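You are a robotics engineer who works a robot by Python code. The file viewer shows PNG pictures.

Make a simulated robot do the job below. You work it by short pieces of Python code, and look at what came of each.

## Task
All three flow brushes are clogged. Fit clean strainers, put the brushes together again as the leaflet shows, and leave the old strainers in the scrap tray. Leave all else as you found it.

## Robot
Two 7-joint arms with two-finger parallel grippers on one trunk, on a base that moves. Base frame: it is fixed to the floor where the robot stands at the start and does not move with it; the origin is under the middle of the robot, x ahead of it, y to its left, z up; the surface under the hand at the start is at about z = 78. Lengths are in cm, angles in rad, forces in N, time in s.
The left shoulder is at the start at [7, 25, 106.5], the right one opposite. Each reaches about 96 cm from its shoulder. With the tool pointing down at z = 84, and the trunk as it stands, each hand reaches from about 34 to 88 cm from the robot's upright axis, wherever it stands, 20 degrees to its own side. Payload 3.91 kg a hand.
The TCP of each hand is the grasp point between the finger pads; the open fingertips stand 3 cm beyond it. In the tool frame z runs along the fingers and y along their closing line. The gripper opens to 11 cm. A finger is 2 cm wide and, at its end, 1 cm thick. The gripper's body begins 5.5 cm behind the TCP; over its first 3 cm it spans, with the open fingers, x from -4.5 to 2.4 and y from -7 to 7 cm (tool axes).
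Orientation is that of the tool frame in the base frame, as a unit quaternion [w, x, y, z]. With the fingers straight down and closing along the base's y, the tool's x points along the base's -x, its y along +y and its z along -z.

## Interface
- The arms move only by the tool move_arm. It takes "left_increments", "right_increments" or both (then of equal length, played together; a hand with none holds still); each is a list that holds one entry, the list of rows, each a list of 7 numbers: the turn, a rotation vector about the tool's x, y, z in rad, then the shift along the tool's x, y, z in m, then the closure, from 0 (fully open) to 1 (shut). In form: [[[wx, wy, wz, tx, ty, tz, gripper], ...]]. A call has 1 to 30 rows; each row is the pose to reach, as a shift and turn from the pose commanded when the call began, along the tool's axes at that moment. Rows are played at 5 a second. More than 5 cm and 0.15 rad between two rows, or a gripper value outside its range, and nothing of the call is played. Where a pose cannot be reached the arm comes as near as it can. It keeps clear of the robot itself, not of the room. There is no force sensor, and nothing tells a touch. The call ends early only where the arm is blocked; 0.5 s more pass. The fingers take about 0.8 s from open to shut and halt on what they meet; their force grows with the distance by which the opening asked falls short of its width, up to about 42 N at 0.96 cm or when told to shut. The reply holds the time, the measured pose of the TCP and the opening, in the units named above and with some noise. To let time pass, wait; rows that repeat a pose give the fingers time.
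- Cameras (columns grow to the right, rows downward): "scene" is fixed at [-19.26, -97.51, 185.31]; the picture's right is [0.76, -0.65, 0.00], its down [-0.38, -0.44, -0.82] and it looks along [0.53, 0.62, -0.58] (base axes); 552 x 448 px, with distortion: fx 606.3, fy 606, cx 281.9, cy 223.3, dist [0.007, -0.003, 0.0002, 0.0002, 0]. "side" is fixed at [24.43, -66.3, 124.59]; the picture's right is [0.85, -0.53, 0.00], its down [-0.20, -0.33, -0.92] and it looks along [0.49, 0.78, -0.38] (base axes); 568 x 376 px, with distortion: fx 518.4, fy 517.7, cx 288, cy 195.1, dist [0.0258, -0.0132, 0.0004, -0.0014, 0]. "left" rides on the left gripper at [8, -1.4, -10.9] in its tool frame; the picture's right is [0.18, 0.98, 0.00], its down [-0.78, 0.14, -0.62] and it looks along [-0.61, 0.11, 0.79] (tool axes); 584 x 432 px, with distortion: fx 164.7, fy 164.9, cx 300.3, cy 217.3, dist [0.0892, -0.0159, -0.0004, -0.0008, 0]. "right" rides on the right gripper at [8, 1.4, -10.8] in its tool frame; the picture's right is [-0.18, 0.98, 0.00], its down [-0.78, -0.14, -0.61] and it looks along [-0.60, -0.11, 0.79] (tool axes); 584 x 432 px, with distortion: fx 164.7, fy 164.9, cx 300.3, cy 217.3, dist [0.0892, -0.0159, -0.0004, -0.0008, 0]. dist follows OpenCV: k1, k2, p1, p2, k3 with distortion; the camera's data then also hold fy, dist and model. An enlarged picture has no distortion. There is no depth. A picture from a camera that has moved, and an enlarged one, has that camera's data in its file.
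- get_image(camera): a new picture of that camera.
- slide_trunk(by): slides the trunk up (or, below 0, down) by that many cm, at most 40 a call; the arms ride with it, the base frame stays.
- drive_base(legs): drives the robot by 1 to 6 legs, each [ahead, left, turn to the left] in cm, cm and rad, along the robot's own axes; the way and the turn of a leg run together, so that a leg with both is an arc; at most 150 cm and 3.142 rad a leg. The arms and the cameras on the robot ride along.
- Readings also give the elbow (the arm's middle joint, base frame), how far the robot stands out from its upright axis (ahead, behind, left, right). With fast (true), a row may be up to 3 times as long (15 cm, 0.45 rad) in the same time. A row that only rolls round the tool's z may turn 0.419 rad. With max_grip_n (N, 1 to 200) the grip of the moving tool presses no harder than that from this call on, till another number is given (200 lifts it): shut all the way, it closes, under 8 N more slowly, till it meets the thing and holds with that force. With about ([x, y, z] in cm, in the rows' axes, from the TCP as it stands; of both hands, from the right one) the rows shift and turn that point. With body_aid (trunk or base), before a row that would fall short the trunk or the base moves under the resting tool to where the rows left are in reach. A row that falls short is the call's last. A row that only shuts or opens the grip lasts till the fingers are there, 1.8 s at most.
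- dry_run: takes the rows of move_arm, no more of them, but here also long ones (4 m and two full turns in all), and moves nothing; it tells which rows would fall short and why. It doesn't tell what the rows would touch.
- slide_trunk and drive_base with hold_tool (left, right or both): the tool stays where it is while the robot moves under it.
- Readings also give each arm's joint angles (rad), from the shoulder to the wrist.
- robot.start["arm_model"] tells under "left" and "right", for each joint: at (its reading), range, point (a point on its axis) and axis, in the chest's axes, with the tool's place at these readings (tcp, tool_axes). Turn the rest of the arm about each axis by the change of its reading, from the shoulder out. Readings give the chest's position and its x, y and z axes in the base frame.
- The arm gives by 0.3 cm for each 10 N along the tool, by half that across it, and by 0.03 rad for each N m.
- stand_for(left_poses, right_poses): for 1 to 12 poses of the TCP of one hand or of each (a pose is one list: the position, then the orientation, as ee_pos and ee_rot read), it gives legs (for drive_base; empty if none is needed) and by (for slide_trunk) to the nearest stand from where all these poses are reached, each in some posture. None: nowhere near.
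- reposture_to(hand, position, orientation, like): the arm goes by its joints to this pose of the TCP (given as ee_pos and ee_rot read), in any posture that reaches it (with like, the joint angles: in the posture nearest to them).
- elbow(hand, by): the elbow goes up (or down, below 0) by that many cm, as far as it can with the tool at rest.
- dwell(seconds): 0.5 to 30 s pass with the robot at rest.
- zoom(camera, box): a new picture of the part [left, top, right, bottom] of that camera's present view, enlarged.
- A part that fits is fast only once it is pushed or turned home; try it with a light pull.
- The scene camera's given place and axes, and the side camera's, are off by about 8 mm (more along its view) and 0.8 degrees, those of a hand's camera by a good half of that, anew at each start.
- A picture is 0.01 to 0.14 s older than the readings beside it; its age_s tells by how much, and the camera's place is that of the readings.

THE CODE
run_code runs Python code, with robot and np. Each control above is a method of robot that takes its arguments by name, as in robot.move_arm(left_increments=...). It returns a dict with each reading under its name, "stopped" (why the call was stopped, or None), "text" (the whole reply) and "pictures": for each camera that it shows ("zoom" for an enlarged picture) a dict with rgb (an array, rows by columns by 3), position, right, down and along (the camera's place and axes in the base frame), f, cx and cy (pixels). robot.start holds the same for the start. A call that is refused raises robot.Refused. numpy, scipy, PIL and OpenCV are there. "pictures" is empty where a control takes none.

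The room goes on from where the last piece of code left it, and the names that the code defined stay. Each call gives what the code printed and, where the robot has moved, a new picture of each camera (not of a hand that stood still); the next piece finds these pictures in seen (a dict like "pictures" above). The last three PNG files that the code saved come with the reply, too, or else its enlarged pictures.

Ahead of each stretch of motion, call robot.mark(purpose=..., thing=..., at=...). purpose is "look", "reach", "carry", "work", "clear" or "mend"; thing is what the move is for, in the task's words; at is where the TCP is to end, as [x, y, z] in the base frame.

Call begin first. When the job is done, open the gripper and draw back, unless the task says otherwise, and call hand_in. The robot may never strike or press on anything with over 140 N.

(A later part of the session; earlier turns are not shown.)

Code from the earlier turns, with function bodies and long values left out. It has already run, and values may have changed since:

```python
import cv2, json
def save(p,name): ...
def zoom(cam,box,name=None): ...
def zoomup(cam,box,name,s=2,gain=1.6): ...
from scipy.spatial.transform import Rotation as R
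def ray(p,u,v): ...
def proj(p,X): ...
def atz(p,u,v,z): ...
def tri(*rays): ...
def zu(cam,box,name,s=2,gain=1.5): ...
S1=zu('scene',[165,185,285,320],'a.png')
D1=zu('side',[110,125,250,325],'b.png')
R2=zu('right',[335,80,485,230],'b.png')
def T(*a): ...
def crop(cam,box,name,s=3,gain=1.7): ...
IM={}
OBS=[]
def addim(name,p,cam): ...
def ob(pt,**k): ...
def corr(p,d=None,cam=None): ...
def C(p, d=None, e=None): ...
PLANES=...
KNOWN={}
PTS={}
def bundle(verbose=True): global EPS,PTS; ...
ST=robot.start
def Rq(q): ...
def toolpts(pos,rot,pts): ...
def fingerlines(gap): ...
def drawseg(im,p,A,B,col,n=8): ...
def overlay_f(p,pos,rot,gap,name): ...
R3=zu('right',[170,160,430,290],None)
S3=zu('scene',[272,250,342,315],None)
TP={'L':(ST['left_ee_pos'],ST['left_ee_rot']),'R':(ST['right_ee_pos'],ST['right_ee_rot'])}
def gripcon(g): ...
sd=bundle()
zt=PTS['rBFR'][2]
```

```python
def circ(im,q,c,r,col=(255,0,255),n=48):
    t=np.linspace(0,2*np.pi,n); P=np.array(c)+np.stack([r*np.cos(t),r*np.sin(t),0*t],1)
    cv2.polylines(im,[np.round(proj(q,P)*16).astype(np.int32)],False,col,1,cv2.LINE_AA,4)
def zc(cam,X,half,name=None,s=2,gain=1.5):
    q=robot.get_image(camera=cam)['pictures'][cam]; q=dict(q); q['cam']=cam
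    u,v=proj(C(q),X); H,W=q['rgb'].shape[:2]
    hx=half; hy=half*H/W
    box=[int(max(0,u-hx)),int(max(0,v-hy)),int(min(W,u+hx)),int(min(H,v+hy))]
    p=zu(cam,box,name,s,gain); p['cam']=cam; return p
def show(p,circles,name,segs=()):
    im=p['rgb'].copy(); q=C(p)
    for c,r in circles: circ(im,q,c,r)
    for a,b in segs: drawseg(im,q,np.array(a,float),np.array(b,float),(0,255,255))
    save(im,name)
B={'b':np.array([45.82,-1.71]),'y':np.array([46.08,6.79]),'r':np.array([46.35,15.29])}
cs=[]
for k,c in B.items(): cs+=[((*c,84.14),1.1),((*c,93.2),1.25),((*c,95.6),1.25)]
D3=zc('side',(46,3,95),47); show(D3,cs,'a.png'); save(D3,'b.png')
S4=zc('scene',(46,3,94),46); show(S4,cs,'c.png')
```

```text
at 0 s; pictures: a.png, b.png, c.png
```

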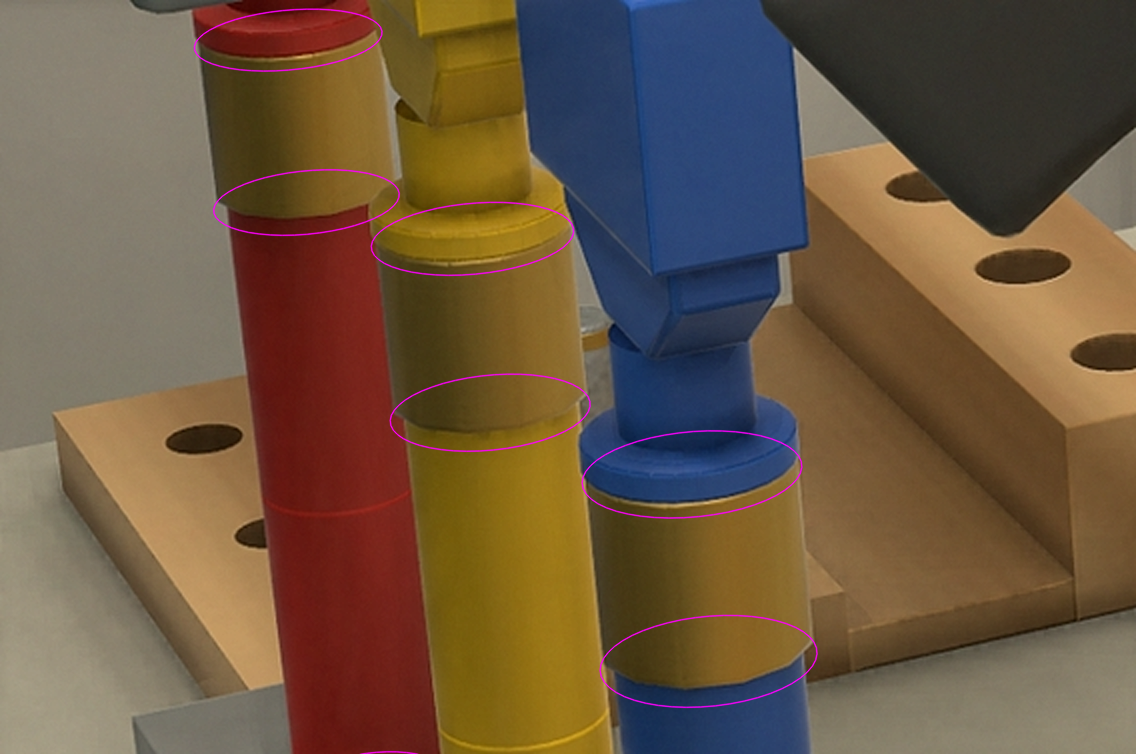

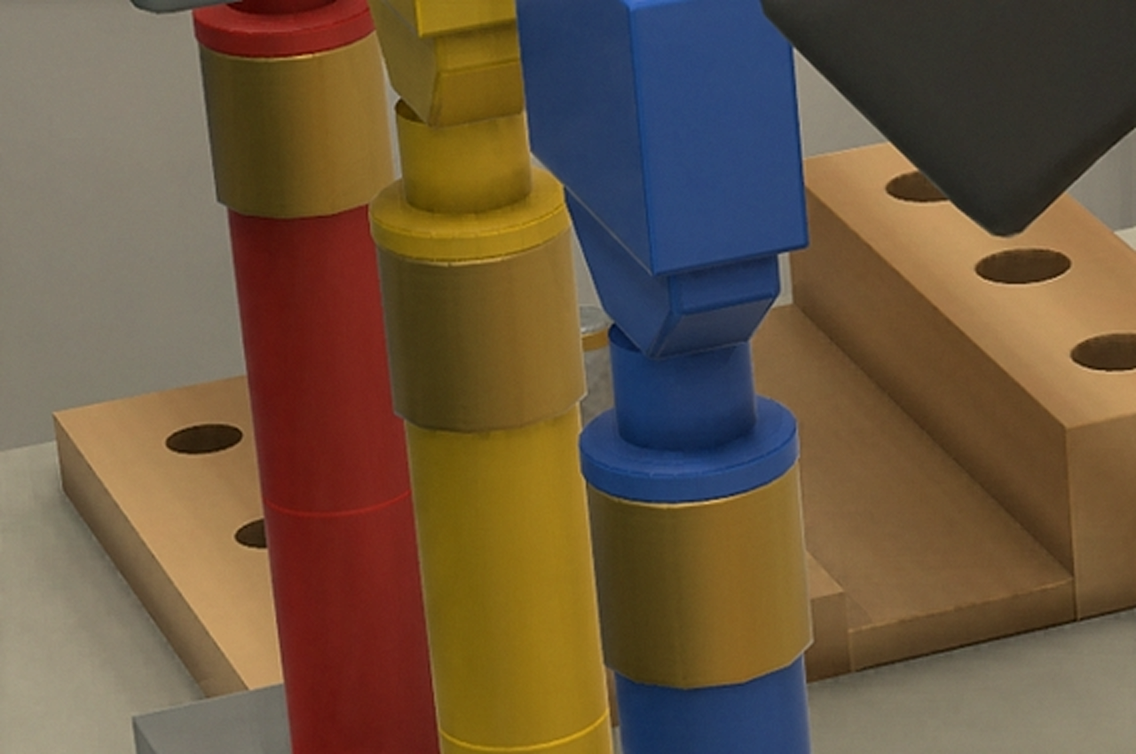

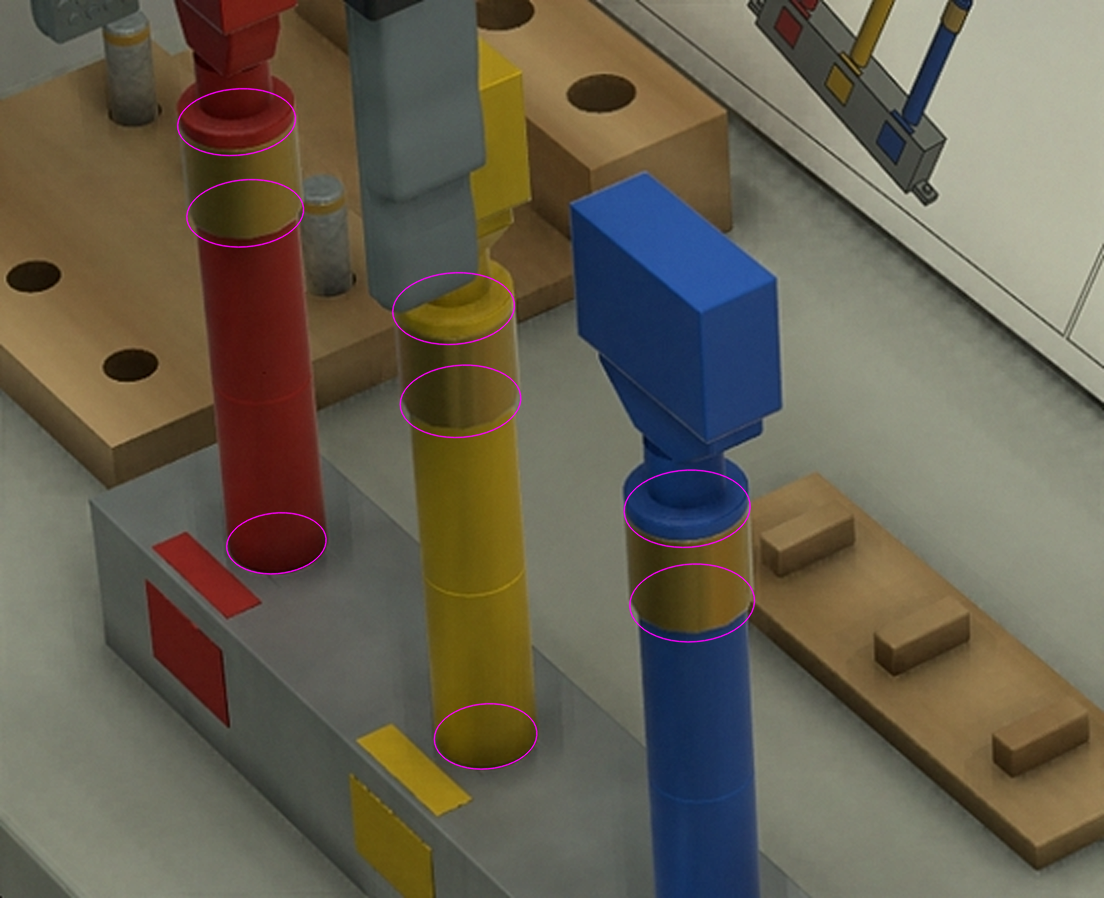

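```python
S5=zc('scene',(55,30,83),25); L3=zc('left',(55,33,83),40)
print('s1 base',atz(C(S4),329,280,81.58),'s3 base',atz(C(S4),135,112,81.58))
ST3=[np.array([55.1,25.85]),np.array([55.25,30.33]),np.array([55.4,34.8])]
cs=[]
for c in ST3: cs+=[((*c,81.58),0.6),((*c,84.1),0.5)]
show(S5,cs,'a.png'); show(L3,cs,'b.png')
D4=zu('side',[360,230,480,320],None); D4['cam']='side'
S6=zu('scene',[330,235,410,305],'c.png'); S6['cam']='scene'
for uv in ((455,230),(836,438),(565,565)): print('rim',atz(C(D4),*uv,82.5))
print('bottom',atz(C(D4),560,657,80),atz(C(D4),825,545,80))
```

```text
s1 base [54.65 25.85 81.58] s3 base [54.91 34.79 81.58]
rim [ 80.66 -12.7   82.5 ]
rim [ 81.17 -22.03  82.5 ]
rim [ 73.98 -22.42  82.5 ]
bottom [ 74.73 -21.88  80.  ] [ 81.49 -21.87  80.  ]
at 0 s; pictures: a.png, b.png, c.png
```

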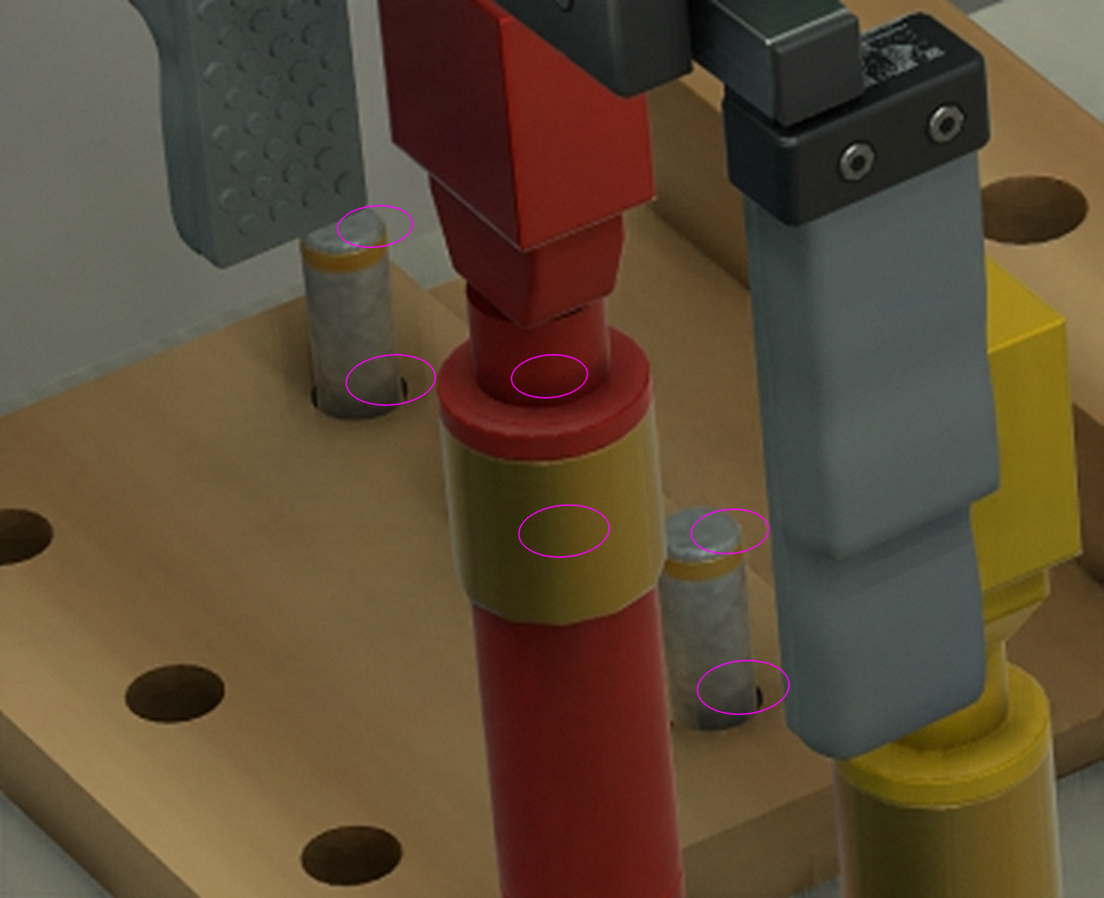

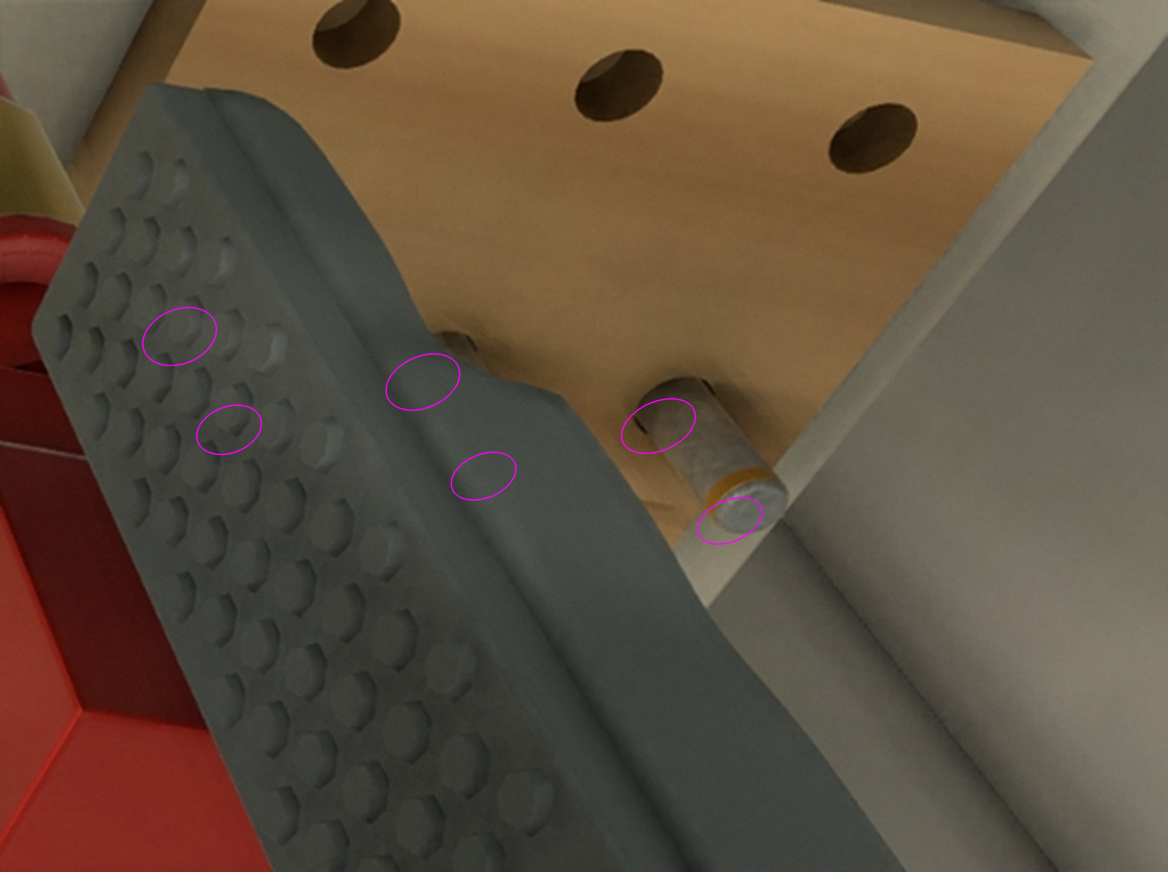

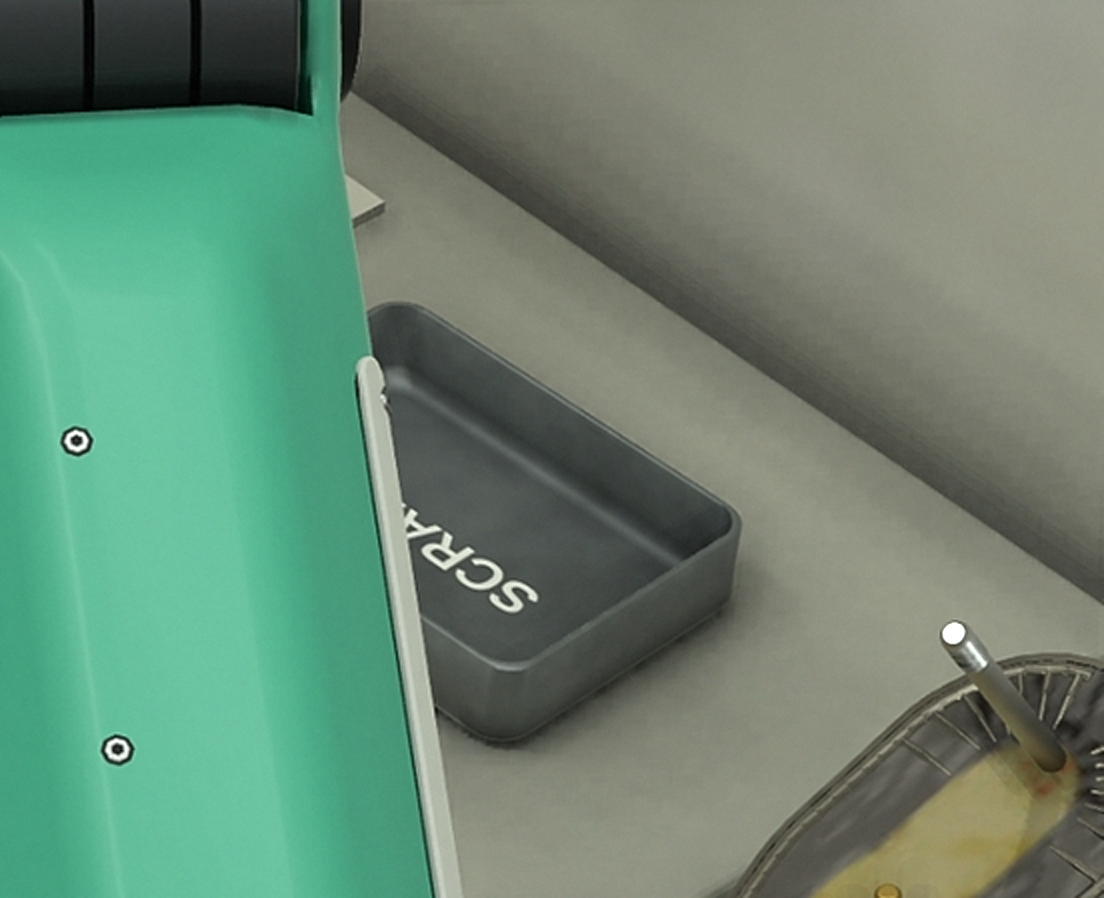

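```python
P0={k:dict(v,cam=k) for k,v in ST['pictures'].items()}
cs_,cd_,cl_,cr_=[C(P0[k]) for k in('scene','side','left','right')]
print('leaflet TR',tri(ray(cs_,353.5,176.5),ray(cr_,503,389),ray(cd_,401,108)))
print('leaflet BR',atz(C(R2),712,760,80.3),'BL',atz(C(S1),503,152,80.3))
print('table FL',atz(C(D1),206,330,80),'front edge',atz(C(S1),455,898,80),atz(C(S1),0,437,80))
o,d=ray(cs_,181,60); o2,d2=ray(cd_,208,30); t=np.linalg.solve(np.stack([d[:2],-d2[:2]],1),(o2-o)[:2]); print('room corner',o+t[0]*d)
print('cabinet top front corner',tri(ray(cd_,61,186),ray(cs_,112,215)))
print('back wall',atz(C(S6),1100,600,80),atz(C(S6),360,97,80))
print('tray',tri(ray(C(S6),510,668),ray(C(D4),565,565)),tri(ray(C(S6),741,520),ray(C(D4),836,440)),'pin',tri(ray(C(S6),953,634),ray(C(D4),1118,392)))
from scipy.spatial.transform import Slerp
RD=R.from_quat([0,1,0,0])
def yawR(deg): return R.from_euler('z',deg,degrees=True)*RD
STATE={}
def upd(r):
    for h in('left','right'):
        if h+'_ee_pos' in r: STATE[h]=dict(p=np.array(r[h+'_ee_pos']),R=Rq(r[h+'_ee_rot']),gap=r[h+'_finger_gap'],q=np.array(r[h+'_joint angles']),elbow=np.array(r[h+'_elbow']))
    if 'chest position' in r: STATE['chest']=(np.array(r['chest position']),np.array(r['chest axes']))
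upd(ST)
CMD={'left':[np.array([41.74,7.0,104.45]),RD,0.0],'right':[np.array([46.43,-34.64,100.7]),RD,0.0]}
def rows_for(h,poses):
    p0,R0,_=CMD[h]; Ri=R0.inv()
    return [[*map(float,(Ri*Rr).as_rotvec()),*map(float,Ri.apply(p-p0)/100),float(np.clip(g,0,1))] for p,Rr,g in poses]
r=robot.dry_run(right_increments=[rows_for('right',[(np.array([45.8,-12,108.]),yawR(-60),.5),(np.array([45.82,-1.7,107.]),yawR(-91.9),.6),(np.array([45.82,-1.7,97.]),yawR(-91.9),.6),(np.array([46.3,15.3,97.]),yawR(-91.9),.6),(np.array([46.3,15.3,103.]),yawR(-91.9),.6),(np.array([52,-23,84.]),yawR(-91.9),.6),(np.array([77,-18,86.]),yawR(0),.6)])])
print(r)
print(yawR(-91.9).as_matrix())
```

```text
leaflet TR (array([ 80.26,  -9.01, 106.8 ]), [0.04, 0.26, 0.22])
leaflet BR [66.25 -7.64 80.3 ] BL [67.78 34.4  80.3 ]
table FL [39.79 40.   80.  ] front edge [38.03 -4.33 80.  ] [39.09 30.6  80.  ]
room corner [ 89.28  84.33 108.12]
cabinet top front corner (array([37.23, 43.39, 85.72]), [0.43, 0.43])
back wall [ 87.32 -26.8   80.  ] [87.99 -5.03 80.  ]
tray (array([ 74.52, -21.94,  82.04]), [0.0, 0.0]) (array([ 80.89, -22.28,  82.68]), [0.02, 0.02]) pin (array([ 71.24, -34.43,  93.13]), [0.03, 0.03])
{'stopped': None, 'text': 'right hand would fall short: row 2, 3, 4, 5, 6 (row 2: the arm would meet the other arm; short by 5.6 cm and 0.297 rad; another posture of the arm reaches the last pose; with body_aid the robot looks for a place from which the rows are in reach)', 'right hand would fall short': 'row 2, 3, 4, 5, 6 (row 2: the arm would meet the other arm; short by 5.6 cm and 0.297 rad; another posture of the arm reaches the last pose; with body_aid the robot looks for a place from which the rows are in reach)', 'pictures': {}}
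[[ 0.03  1.    0.  ]
 [ 1.   -0.03  0.  ]
 [ 0.    0.   -1.  ]]
at 0 s; pictures: scene, side
```

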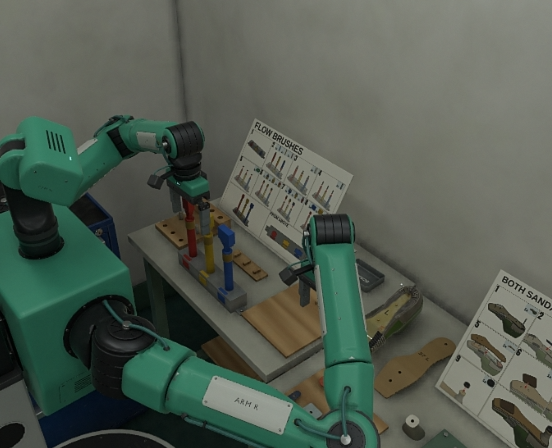

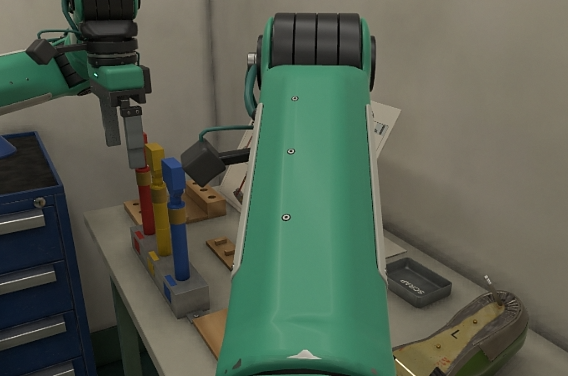

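```python
def g_of(gap): return float(np.clip(1-gap/11,0,1))
def plan(h,wps,win=0.45,wmax=0.68,delay=0.0):
    """wps: (pos, R or None, gap or None, speed cm/s). Corners are rounded; eases in and out."""
    p0,R0,g0=CMD[h]; T=[0.]; V=[np.r_[p0,0,0,0,g0]]; Rp=R0
    if delay>0: T.append(delay); V.append(V[0].copy())
    for p,Rr,gap,v in wps:
        p=V[-1][:3] if p is None else np.array(p,float); Rr=Rp if Rr is None else Rr
        g=V[-1][6] if gap is None else g_of(gap)
        dt=max(np.linalg.norm(p-V[-1][:3])/v,(Rp.inv()*Rr).magnitude()/wmax,abs(g-V[-1][6])*0.8,0.02)
        T.append(T[-1]+dt); V.append(np.r_[p,(R0.inv()*Rr).as_rotvec(),g]); Rp=Rr
    V=np.array(V); tot=T[-1]+win; n=int(np.ceil(tot/0.2-1e-6)); out=[]
    for k in range(1,n+1):
        t=k*tot/n; ts=np.linspace(t-win,t,25)
        x=np.array([np.interp(ts,T,V[:,j]).mean() for j in range(7)])
        out.append((x[:3],R0*R.from_rotvec(x[3:6]),x[6]))
    return out
LOG=[]
def play(left=None,right=None,quiet=False,**kw):
    P={h:list(p) for h,p in(('left',left),('right',right)) if p is not None}
    n=max(len(p) for p in P.values())
    for p in P.values(): p+= [p[-1]]*(n-len(p))
    for i in range(0,n,30):
        a={h+'_increments':[rows_for(h,p[i:i+30])] for h,p in P.items()}
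        r=robot.move_arm(**a,**kw); upd(r); LOG.append(r['text'])
        for h,p in P.items(): CMD[h]=list(p[i:i+30][-1])
        if r['stopped'] or 'short' in r['text']: print('!!',r['stopped'],r['text']); break
    if not quiet:
        for h in P: rep(h)
    return r
def rep(h):
    s=STATE[h]; print(h,'pos',s['p'],'minus cmd',s['p']-CMD[h][0],'rot err deg',np.degrees((s['R']*CMD[h][1].inv()).as_rotvec()),'gap',s['gap'],'q',s['q'],'elbow',s['elbow'])
def dry(left=None,right=None):
    P={h:list(p) for h,p in(('left',left),('right',right)) if p is not None}
    n=max(len(p) for p in P.values())
    for p in P.values(): p+= [p[-1]]*(n-len(p))
    ii=np.unique(np.round(np.linspace(0,n-1,min(n,30))).astype(int))
    print(n,'rows:',robot.dry_run(**{h+'_increments':[rows_for(h,[p[i] for i in ii])] for h,p in P.items()})['text'])
RT=yawR(-91.9)
SN=[np.array([54.62,25.87]),np.array([54.77,30.35]),np.array([54.92,34.83])]
pl=plan('left',[((42.5,13,107),None,8,18),((49.5,26,107),None,3.5,20),((54.92,34.83,93),None,2.8,18)])
pr=plan('right',[((45.82,-4,107.5),RT,4.6,20),((*B['b'],106),None,None,10),((*B['b'],97.25),None,None,8)],delay=0.2)
dry(pl,pr)
pr2=plan('right',[((45.82,-4,107.5),RT,4.6,20),((*B['r'],107),None,None,20),((*B['r'],97),None,None,20),((*B['r'],103),None,None,20),((52,-10,101),None,None,20),((52,-23,84),None,None,20),((52,-23,94),None,None,20),((77,-18,86),RD,None,20)],delay=0.6)
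dry(pl,pr2)
```

```text
22 rows: every row is in reach
53 rows: every row is in reach
at 0 s; pictures: scene, side
```

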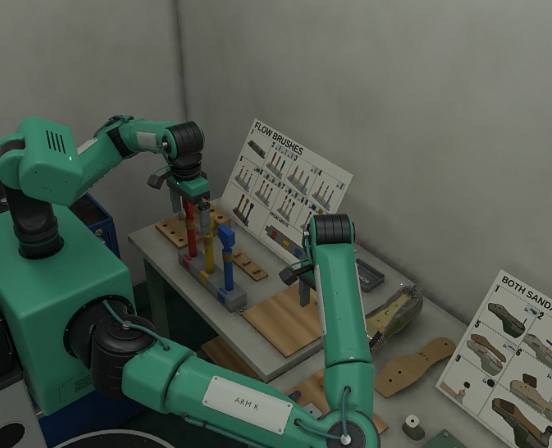

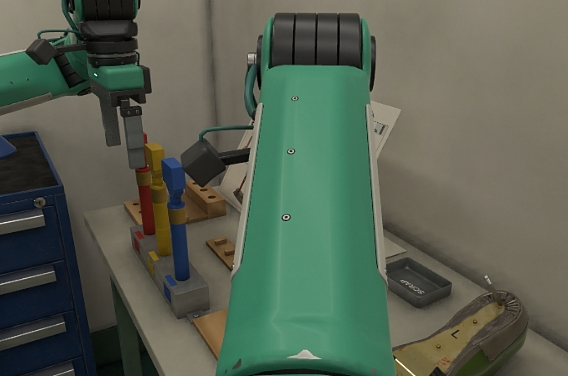

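```python
pr=plan('right',[((45.82,-4,107.5),RT,4.6,20),((*B['b'],106),None,None,10),((*B['b'],99.5),None,None,8)],delay=0.2)
robot.mark(purpose='reach',thing='blue brush collar (left hand goes over the clean strainers)',at=[45.82,-1.71,97.1])
r=play(pl,pr); print(r['text']); print(r['pictures'].keys())
```

```text
left pos [54.92 35.03 93.  ] minus cmd [0.  0.2 0. ] rot err deg [-0.11 -0.11 -0.11] gap 2.74 q [ 1.68  1.09 -1.55  1.88 -1.49  1.66 -2.36] elbow [ 26.91  59.71 108.9 ]
right pos [45.54 -1.67 99.57] minus cmd [-0.28  0.04  0.07] rot err deg [-0.24  0.25 -0.04] gap 4.65 q [ 1.86  0.4  -1.55  1.96 -1.28  1.59  0.03] elbow [ 42.99 -38.82 117.27]
time_s: 5.3
left_ee_pos: [54.92, 35.03, 93.0]
left_ee_rot: [0.001, 0.001, 1.0, -0.001]
left_finger_gap: 2.74
left_joint angles: [1.679, 1.093, -1.555, 1.876, -1.491, 1.66, -2.358]
left_elbow: [26.91, 59.71, 108.9]
right_ee_pos: [45.54, -1.67, 99.57]
right_ee_rot: [0.0, 0.719, 0.695, -0.003]
right_finger_gap: 4.65
right_joint angles: [1.859, 0.398, -1.548, 1.957, -1.276, 1.595, 0.028]
right_elbow: [42.99, -38.82, 117.27]
left joints allow a turn about the tool's z of: [0.524, -5.236]
right joints allow a turn about the tool's z of: [3.84, -2.967]
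trunk travel left (down, up): [-50.0, 44.0]
robot x, y, heading: [0.04, 0.07, 0.0]
stands out: [60.4, 29.0, 67.1, 44.8]
chest position: [0.38, 0.17, 106.58]
chest axes: [[1.0, 0.0, -0.0037], [0.0, 1.0, -0.0011], [0.0037, 0.0011, 1.0]]
dict_keys([])
at 5 s; pictures: scene, right, left, side
```

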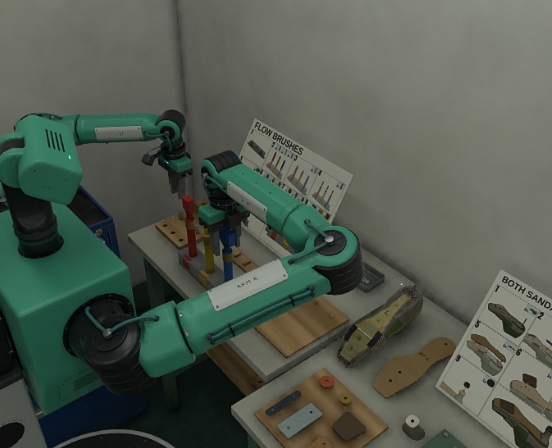

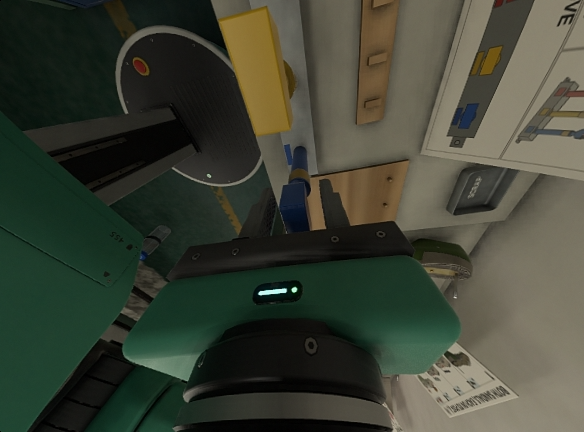

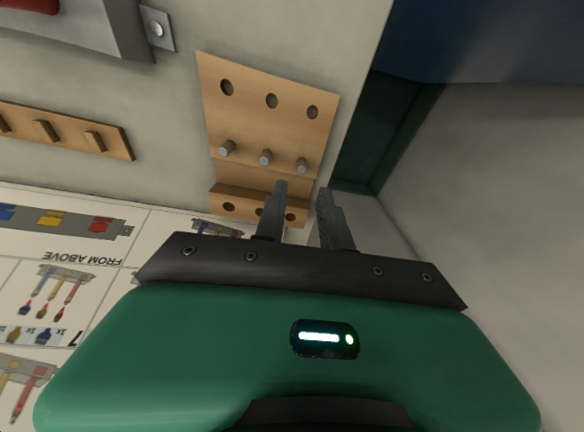

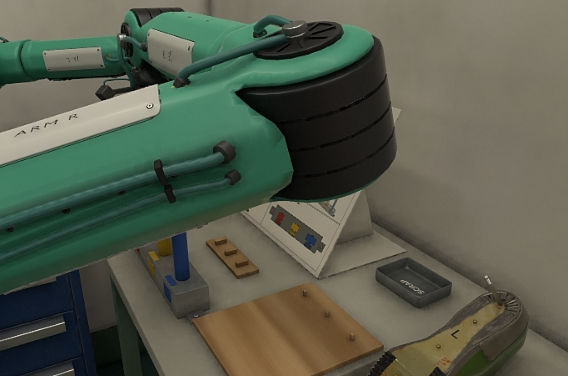

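```python
def campose(p):
    M=np.stack([p['right'],p['down'],p['along']],1).astype(float); u,_,vt=np.linalg.svd(M); return np.array(p['position'],float),u@vt
MS={'left':[],'right':[]}
def mount_sample(h,p,pos,Rr):
    c,M=campose(p); MS[h].append(np.r_[Rr.inv().apply(c-pos),(Rr.inv()*R.from_matrix(M)).as_rotvec()])
for h in MS:
    mount_sample(h,ST['pictures'][h],np.array(ST[h+'_ee_pos']),Rq(ST[h+'_ee_rot']))
    mount_sample(h,seen[h],STATE[h]['p'],STATE[h]['R'])
    with np.printoptions(precision=4): print(h,np.array(MS[h]))
R4=zu('right',[255,0,425,240],None); addim('R4',R4,'right')
L4=zu('left',[100,0,360,230],None); addim('L4',L4,'left')
def marks(p,name,names=None):
    im=p['rgb'].copy(); q=C(p)
    for n,X in PTS.items():
        if n[0] in 'LR' or (names and n not in names): continue
        if (X-q['position'])@q['along']<2: continue
        u,v=proj(q,X)
        if 0<u<im.shape[1] and 0<v<im.shape[0]:
            cv2.circle(im,(int(u*16),int(v*16)),80,(255,0,255),1,cv2.LINE_AA,4); cv2.putText(im,'%s %d,%d'%(n,u,v),(int(u)+7,int(v)-5),0,0.4,(255,0,255),1,cv2.LINE_AA)
    save(im,name)
marks(R4,'a.png'); marks(L4,'b.png')
```

```text
left [[  7.9415  -1.4585 -10.7571  -0.5499  -0.4604   1.3365]
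 [  8.0252  -1.5378 -10.893   -0.55    -0.4593   1.3404]]
right [[  7.88     1.44   -10.9     -0.4816  -0.5773   1.6805]
 [  7.9546   1.6243 -10.8413  -0.4828  -0.5751   1.6797]]
at 5 s; pictures: a.png, b.png
```

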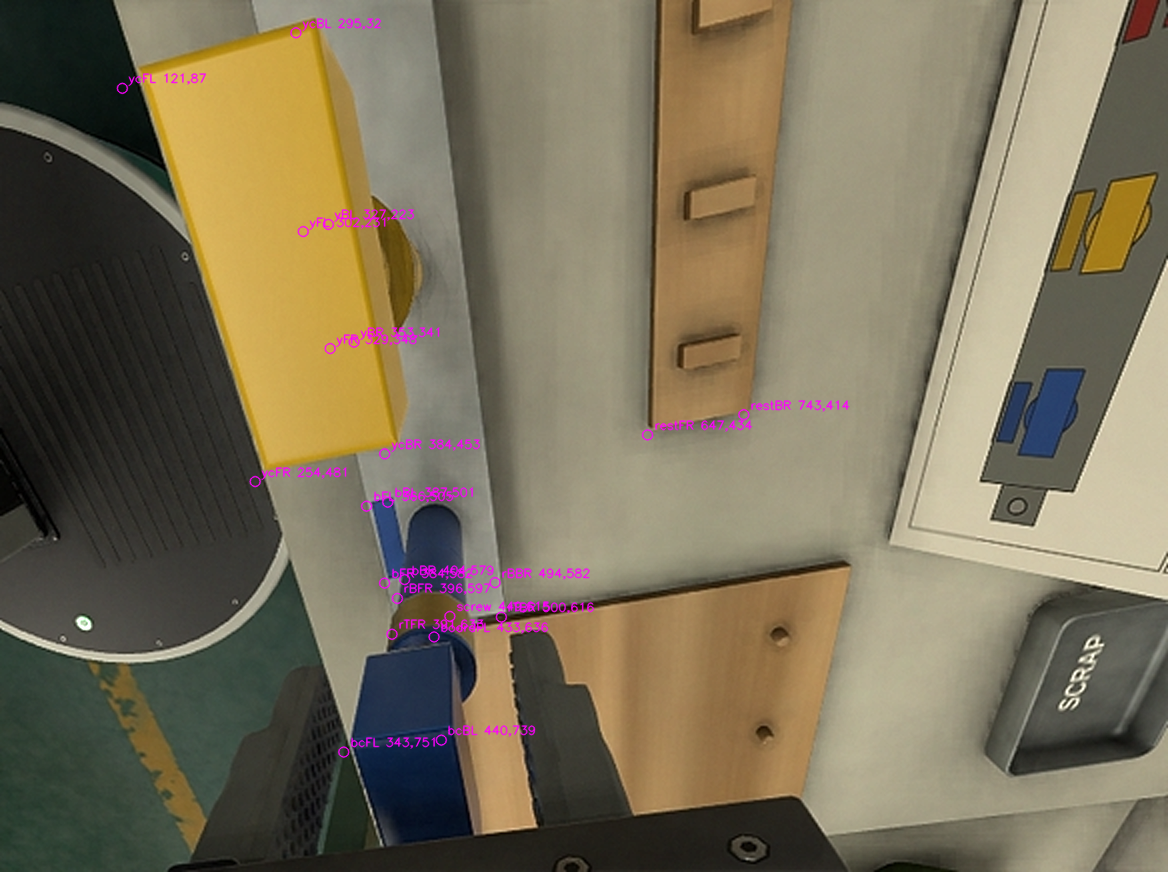

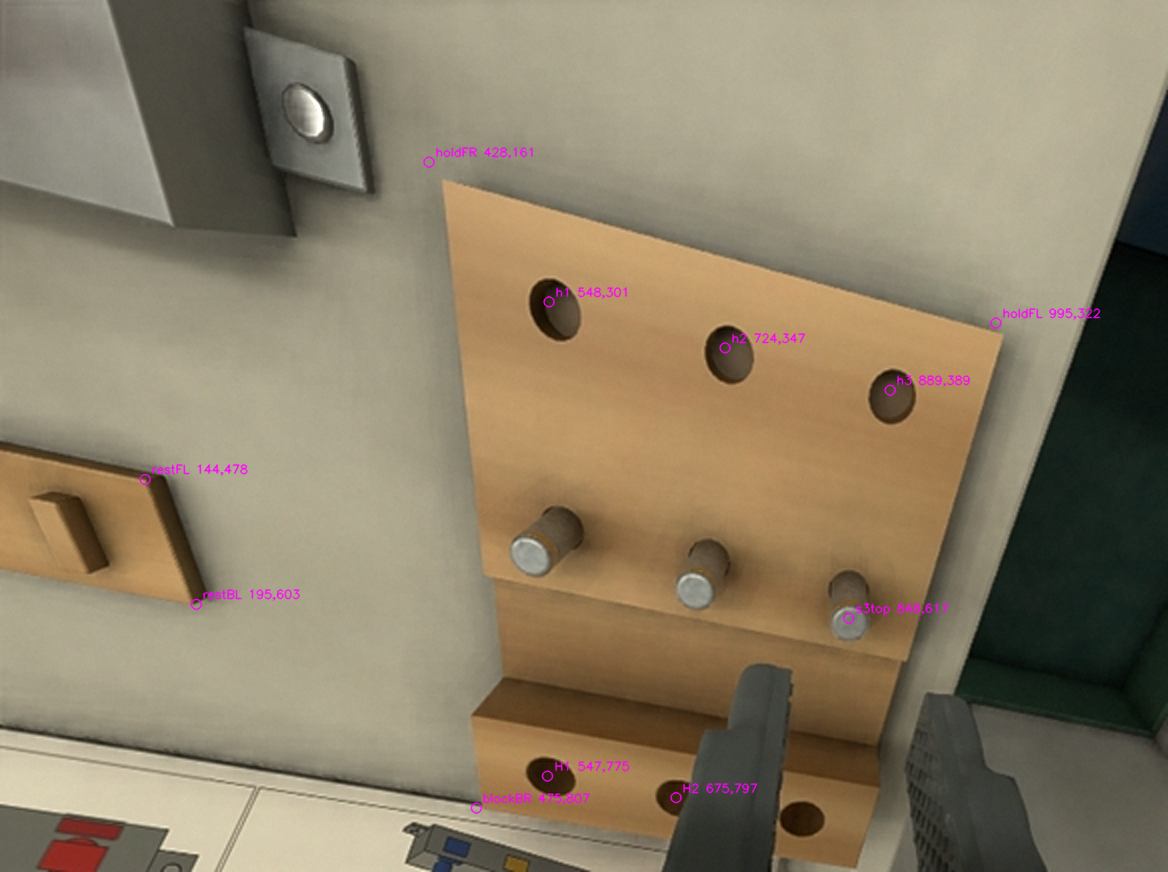

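```python
def mount(h):
    A=np.array(MS[h]); s=1 if h=='right' else -1
    return np.array([7.96,1.45*s,-10.85]),R.from_rotvec(A[:,3:]).mean()
def tcp_from(p,h=None):
    h=h or p['cam']; c,M=campose(p); t,Rm=mount(h); Rt=R.from_matrix(M)*Rm.inv()
    return c-Rt.apply(t),Rt
def q4(Rr): x,y,z,w=Rr.as_quat(); return [w,x,y,z]
for h,n in(('L','L1'),('R','R1')):
    a,b=tcp_from(IM[n]); TP[h]=(a,q4(b)); print(h,a)
print(tcp_from(L4)[0],tcp_from(R4)[0])
ob('ycFL',R4=(139,68)); ob('ycBL',R4=(315,19)); ob('ycBR',R4=(398,443)); ob('ycFR',R4=(268,467))
ob('bcFL',R4=(354,740)); ob('bcBL',R4=(451,729)); ob('restFR',R4=(651,428)); ob('restBR',R4=(750,409))
ob('boardBL',R4=(851,565),R2=(712,733))
ob('holdFR',L4=(443,181)); ob('holdFL',L4=(1002,333)); ob('h1',L4=(555,309)); ob('h2',L4=(729,354)); ob('h3',L4=(892,396))
ob('restFL',L4=(152,481)); ob('restBL',L4=(194,603)); ob('H1',L4=(551,776)); ob('s3top',L4=(849,623))
ob('s2top',L4=(695,591)); ob('s1top',L4=(530,556))
S7=zc('scene',(54.8,30.3,83),24,'a.png'); addim('S7',S7,'scene')
D5=zu('side',[180,230,400,376],'b.png'); addim('D5',D5,'side')
S8=zu('scene',[195,200,265,265],'c.png'); addim('S8',S8,'scene')
```

```text
L [ 41.72   7.04 104.42]
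R [ 46.45 -34.71 100.71]
[54.85 34.94 93.04] [45.73 -1.68 99.56]
at 5 s; pictures: a.png, b.png, c.png
```

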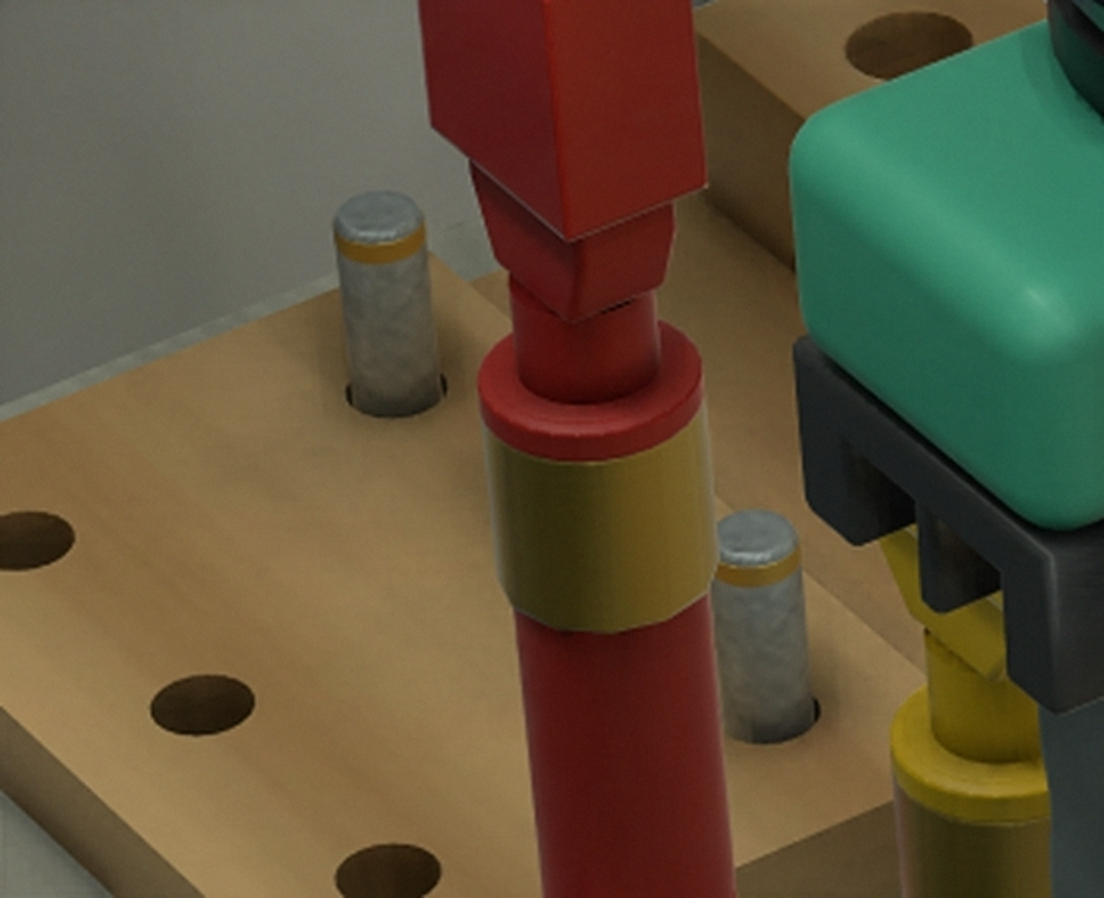

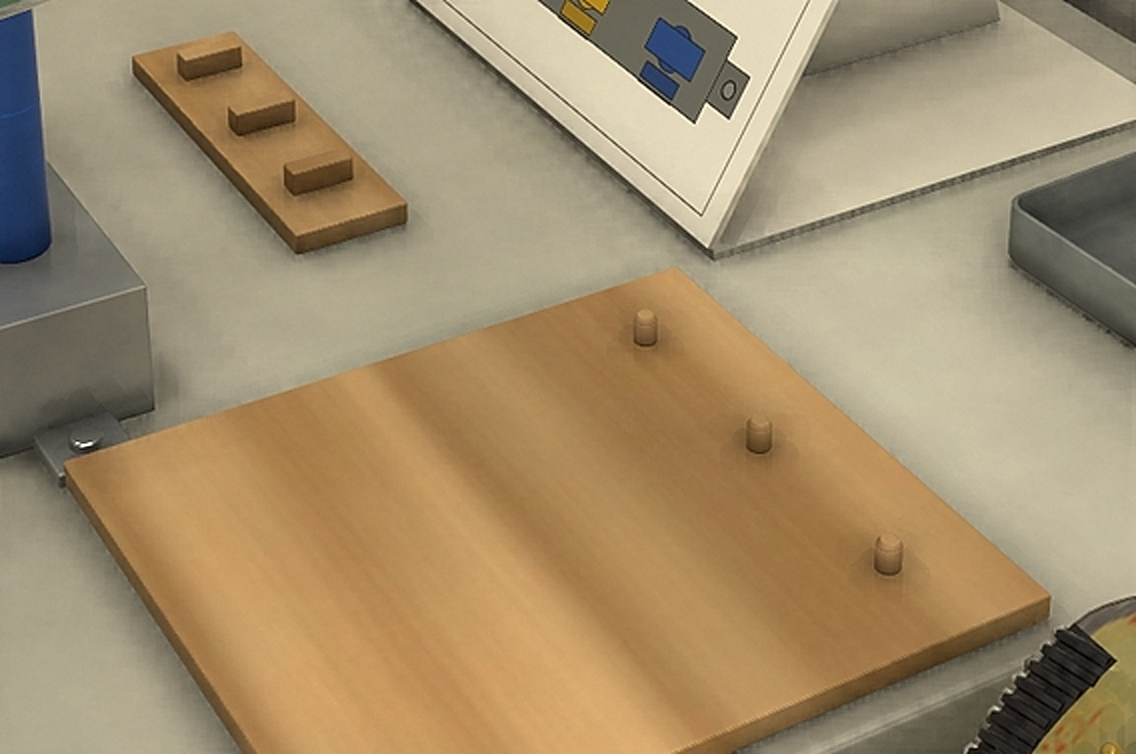

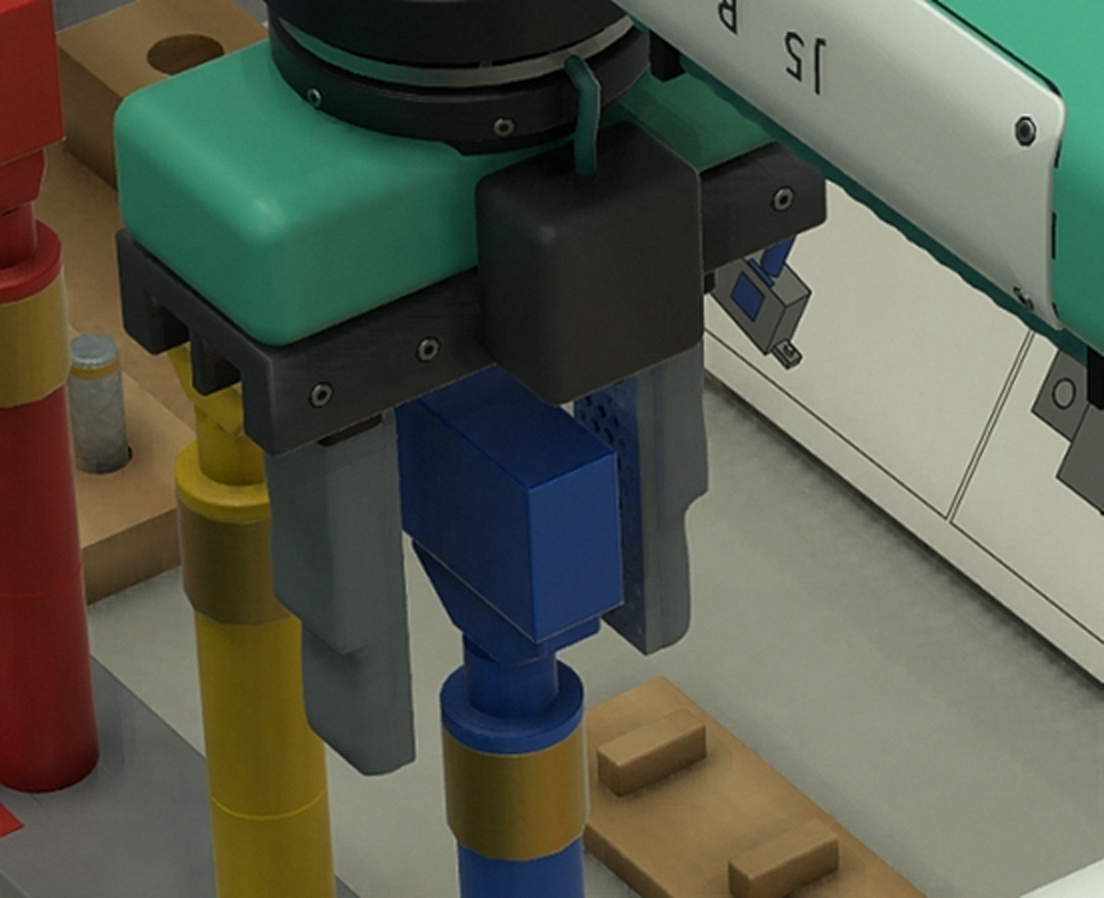

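```python
S7['sig']=2.5
ob('s3top',S7=(379,214)); ob('s1top',S7=(756,532)); ob('h2',S7=(203,705)); ob('h1',S7=(388,874)); ob('H2',S7=(909,46))
ob('boardBL',D5=(674,267)); ob('boardFL',D5=(64,464)); ob('boardBR',D5=(1050,598),R2=(237,782))
ob('restFR',D5=(296,237)); ob('restBR',D5=(407,205)); ob('restFL',D5=(133,57)); ob('restBL',D5=(234,31))
ob('peg1',D5=(646,313),R4=(783,637),R2=(662,686)); ob('peg2',D5=(759,419),R4=(766,736),S3=(681,706))
ob('bcFR',S8=(528,487)); ob('bcBR',S8=(616,451))
OBS[:]=[o for o in OBS if o[0]!='bcBR' and not (o[0]=='holdFR' and o[1]=='L1')]
PLANES+= [['boardFL','boardBL','boardBR'],['s1top','s2top','s3top'],['peg1','peg2']]
KNOWN['s2top']=(np.array([54.77,30.35,84.15]),np.array([2,2,2.]))
sd=bundle()
gripcon(lambda n:PTS[n]); print(gripcon.loc['L'].mean(0),gripcon.loc['R'].mean(0)); print(EPS)
for n in PTS: 
    if n[0] not in 'LR': print(n,PTS[n],sd[n])
```

```text
scene [-0.33 -0.34  0.76] [ 0.03  0.28 -0.53]
side [ 0.05 -0.27 -0.84] [-0.03 -0.13 -0.09]
left [-0.3   0.06  0.66] [-0.4   0.48 -0.18]
right [ 0.36  0.31 -1.06] [-0.2   0.03 -0.48]
S1 rms 11.3 [('boardFL', np.float64(3.9)), ('holdFR', np.float64(3.6)), ('H2', np.float64(67.2))]
D1 rms 6.0 [('H2', np.float64(34.5))]
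L1 rms 1.7 [('restBL', np.float64(4.7)), ('restFL', np.float64(4.6))]
R1 rms 1.1 []
L2 rms 2.0 [('Lf+-', np.float64(3.5))]
S2 rms 0.8 []
D2 rms 1.5 []
R3 rms 1.7 [('Rf++', np.float64(3.2))]
S3 rms 1.1 []
R4 rms 1.0 []
R2 rms 2.2 [('peg1', np.float64(3.6))]
L4 rms 1.0 []
S7 rms 4.2 [('H2', np.float64(9.1))]
D5 rms 1.7 [('peg1', np.float64(3.5))]
S8 rms 0.8 []
[ 1.06 -0.06 -1.71] [ 1.27  0.03 -1.62]
{'L1': array([-0.02,  0.01,  0.02, -0.  , -0.  ,  0.  ]), 'L4': array([ 0.01, -0.01, -0.02,  0.  ,  0.  , -0.  ]), 'R1': array([ 0.02, -0.01, -0.01,  0.  , -0.  , -0.  ]), 'R4': array([-0.02,  0.02,  0.  , -0.  ,  0.  , -0.  ])}
H1 [62.74 25.74 83.46] [0.08 0.08 0.08]
H2 [63.08 34.55 83.45] [0.12 0.15 0.09]
bBL [44.54 -0.02 84.04] [0.04 0.06 0.05]
bBR [44.46 -3.21 84.03] [0.04 0.05 0.05]
bFL [43.68  0.   84.04] [0.04 0.06 0.05]
bFR [43.58 -3.19 84.03] [0.04 0.05 0.05]
bcBL [ 46.83   0.49 102.1 ] [0.03 0.05 0.04]
bcFL [ 45.14   0.6  102.1 ] [0.04 0.05 0.04]
bcFR [ 45.    -3.82 102.1 ] [0.04 0.06 0.04]
blockBR [64.67 23.15 83.46] [0.1  0.14 0.09]
boardBL [64.67 -8.26 80.56] [0.07 0.06 0.06]
boardBR [ 64.04 -26.25  80.55] [0.08 0.06 0.07]
boardFL [44.77 -7.69 80.55] [0.04 0.06 0.06]
dBL [45.09 16.95 84.03] [0.06 0.08 0.05]
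dBR [44.99 13.78 84.03] [0.06 0.08 0.05]
dFL [44.25 16.97 84.03] [0.06 0.08 0.05]
dFR [44.11 13.77 84.03] [0.06 0.08 0.05]
h1 [49.3  26.18 81.33] [0.06 0.07 0.06]
h2 [49.45 30.67 81.33] [0.06 0.08 0.07]
h3 [49.59 35.17 81.33] [0.07 0.09 0.07]
holdFL [47.69 37.66 81.32] [0.07 0.09 0.07]
holdFR [47.26 23.77 81.32] [0.06 0.08 0.07]
peg1 [ 61.64 -11.13  81.41] [0.07 0.08 0.08]
peg2 [ 61.46 -17.11  81.41] [0.07 0.07 0.08]
rBBR [48.25 -5.76 79.88] [0.05 0.07 0.07]
rBFL [44.08 19.32 79.88] [0.07 0.09 0.07]
rBFR [43.33 -5.58 79.88] [0.04 0.06 0.06]
rTBR [48.26 -5.73 84.02] [0.04 0.05 0.05]
rTFL [44.14 19.29 84.03] [0.06 0.08 0.05]
rTFR [43.31 -5.55 84.02] [0.04 0.05 0.05]
restBL [59.83 13.35 80.58] [0.06 0.08 0.06]
restBR [59.41 -0.55 80.56] [0.05 0.06 0.06]
restFL [55.96 13.49 80.55] [0.06 0.07 0.06]
restFR [55.49 -0.49 80.56] [0.05 0.06 0.06]
s1top [54.83 25.98 84.09] [0.06 0.07 0.07]
s2top [54.96 30.49 84.09] [0.08 0.08 0.07]
s3top [55.07 34.95 84.08] [0.07 0.09 0.07]
screw [45.77 -6.78 80.42] [0.07 0.14 0.15]
yBL [44.8   8.48 84.03] [0.05 0.07 0.05]
yBR [44.72  5.32 84.03] [0.05 0.07 0.05]
yFL [43.96  8.48 84.03] [0.05 0.07 0.05]
yFR [43.86  5.32 84.03] [0.05 0.07 0.05]
ycBL [ 47.1    8.62 102.1 ] [0.04 0.05 0.04]
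ycBR [ 47.     4.96 102.11] [0.03 0.05 0.04]
ycFL [ 45.32   8.67 102.1 ] [0.04 0.05 0.04]
ycFR [ 45.26   5.01 102.1 ] [0.04 0.05 0.04]
at 5 s; pictures: none, as the robot has not moved
```

```python
OBS[:]=[o for o in OBS if not (o[0]=='H2' and o[1]=='S7')]; PTS.pop('H2')
sd=bundle()
for n in ('rTFR','rTFL','rBFR','boardFL','boardBR','peg1','peg2','s1top','s2top','s3top','bcFL','bcBL','bcFR','ycFL','ycBL','ycFR','ycBR'): print(n,PTS[n])
yc=np.mean([PTS[n] for n in('ycFL','ycBL','ycFR','ycBR')],0); bc=(PTS['bcBL']+PTS['bcFR'])/2
u=PTS['rTFL']-PTS['rTFR']; u=u[:2]/np.linalg.norm(u[:2]); print(yc,bc,u,np.degrees(np.arctan2(u[0],u[1])))
B={'b':yc[:2]-8.5*u,'y':yc[:2],'r':yc[:2]+8.5*u}; print(B)
def showf(p,circles,name,h=None,tcp=None,gap=None):
    im=p['rgb'].copy(); q=C(p)
    for c,r in circles: circ(im,q,c,r)
    h=h or p['cam']
    if tcp is None: tcp=tcp_from(p,h)
    if gap is None: gap=STATE[h]['gap']
    for a,b in fingerlines(gap):
        A,Bb=tcp[0]+tcp[1].apply([a,b]); drawseg(im,q,A,Bb,(0,255,255))
    save(im,name)
cs=[((*B['b'],93.35),1.2),((*B['b'],96.05),1.21),((*B['b'],84.03),1.1)]
R5=zc('right',(*B['b'],95),55); showf(R5,cs,'a.png')
showf(S8,cs,'b.png','right',tcp_from(R5))
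print(tcp_from(R5)[0])
```

```text
scene [-0.3  -0.32  0.76] [ 0.04  0.26 -0.54]
side [-0.01 -0.32 -0.85] [-0.06 -0.09 -0.1 ]
left [-0.3   0.06  0.65] [-0.41  0.48 -0.17]
right [ 0.36  0.31 -1.06] [-0.18  0.03 -0.48]
S1 rms 1.4 [('boardFL', np.float64(4.0)), ('holdFR', np.float64(3.7))]
D1 rms 1.2 []
L1 rms 1.7 [('restBL', np.float64(4.7)), ('restFL', np.float64(4.5))]
R1 rms 1.1 []
L2 rms 2.1 [('Lf+-', np.float64(3.6))]
S2 rms 0.9 []
D2 rms 1.6 [('Lf++', np.float64(3.1))]
R3 rms 1.7 [('Rf++', np.float64(3.2))]
S3 rms 1.1 []
R4 rms 1.0 []
R2 rms 2.3 [('peg1', np.float64(3.6))]
L4 rms 1.0 []
S7 rms 1.1 []
D5 rms 1.7 [('peg1', np.float64(3.5))]
S8 rms 0.7 []
rTFR [43.31 -5.54 84.02]
rTFL [44.15 19.3  84.02]
rBFR [43.33 -5.57 79.88]
boardFL [44.76 -7.69 80.55]
boardBR [ 64.03 -26.25  80.55]
peg1 [ 61.64 -11.13  81.41]
peg2 [ 61.47 -17.11  81.41]
s1top [54.82 25.98 84.1 ]
s2top [54.95 30.48 84.09]
s3top [55.06 34.95 84.09]
bcFL [ 45.13   0.6  102.1 ]
bcBL [ 46.82   0.49 102.11]
bcFR [ 45.    -3.83 102.11]
ycFL [ 45.32   8.67 102.1 ]
ycBL [ 47.1    8.62 102.11]
ycFR [ 45.25   5.01 102.11]
ycBR [ 47.     4.95 102.11]
[ 46.17   6.81 102.11] [ 45.91  -1.67 102.11] [0.03 1.  ] 1.928735814181341
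{'b': array([45.88, -1.68]), 'y': array([46.17,  6.81]), 'r': array([46.45, 15.31])}
[45.73 -1.68 99.56]
at 5 s; pictures: a.png, b.png
```

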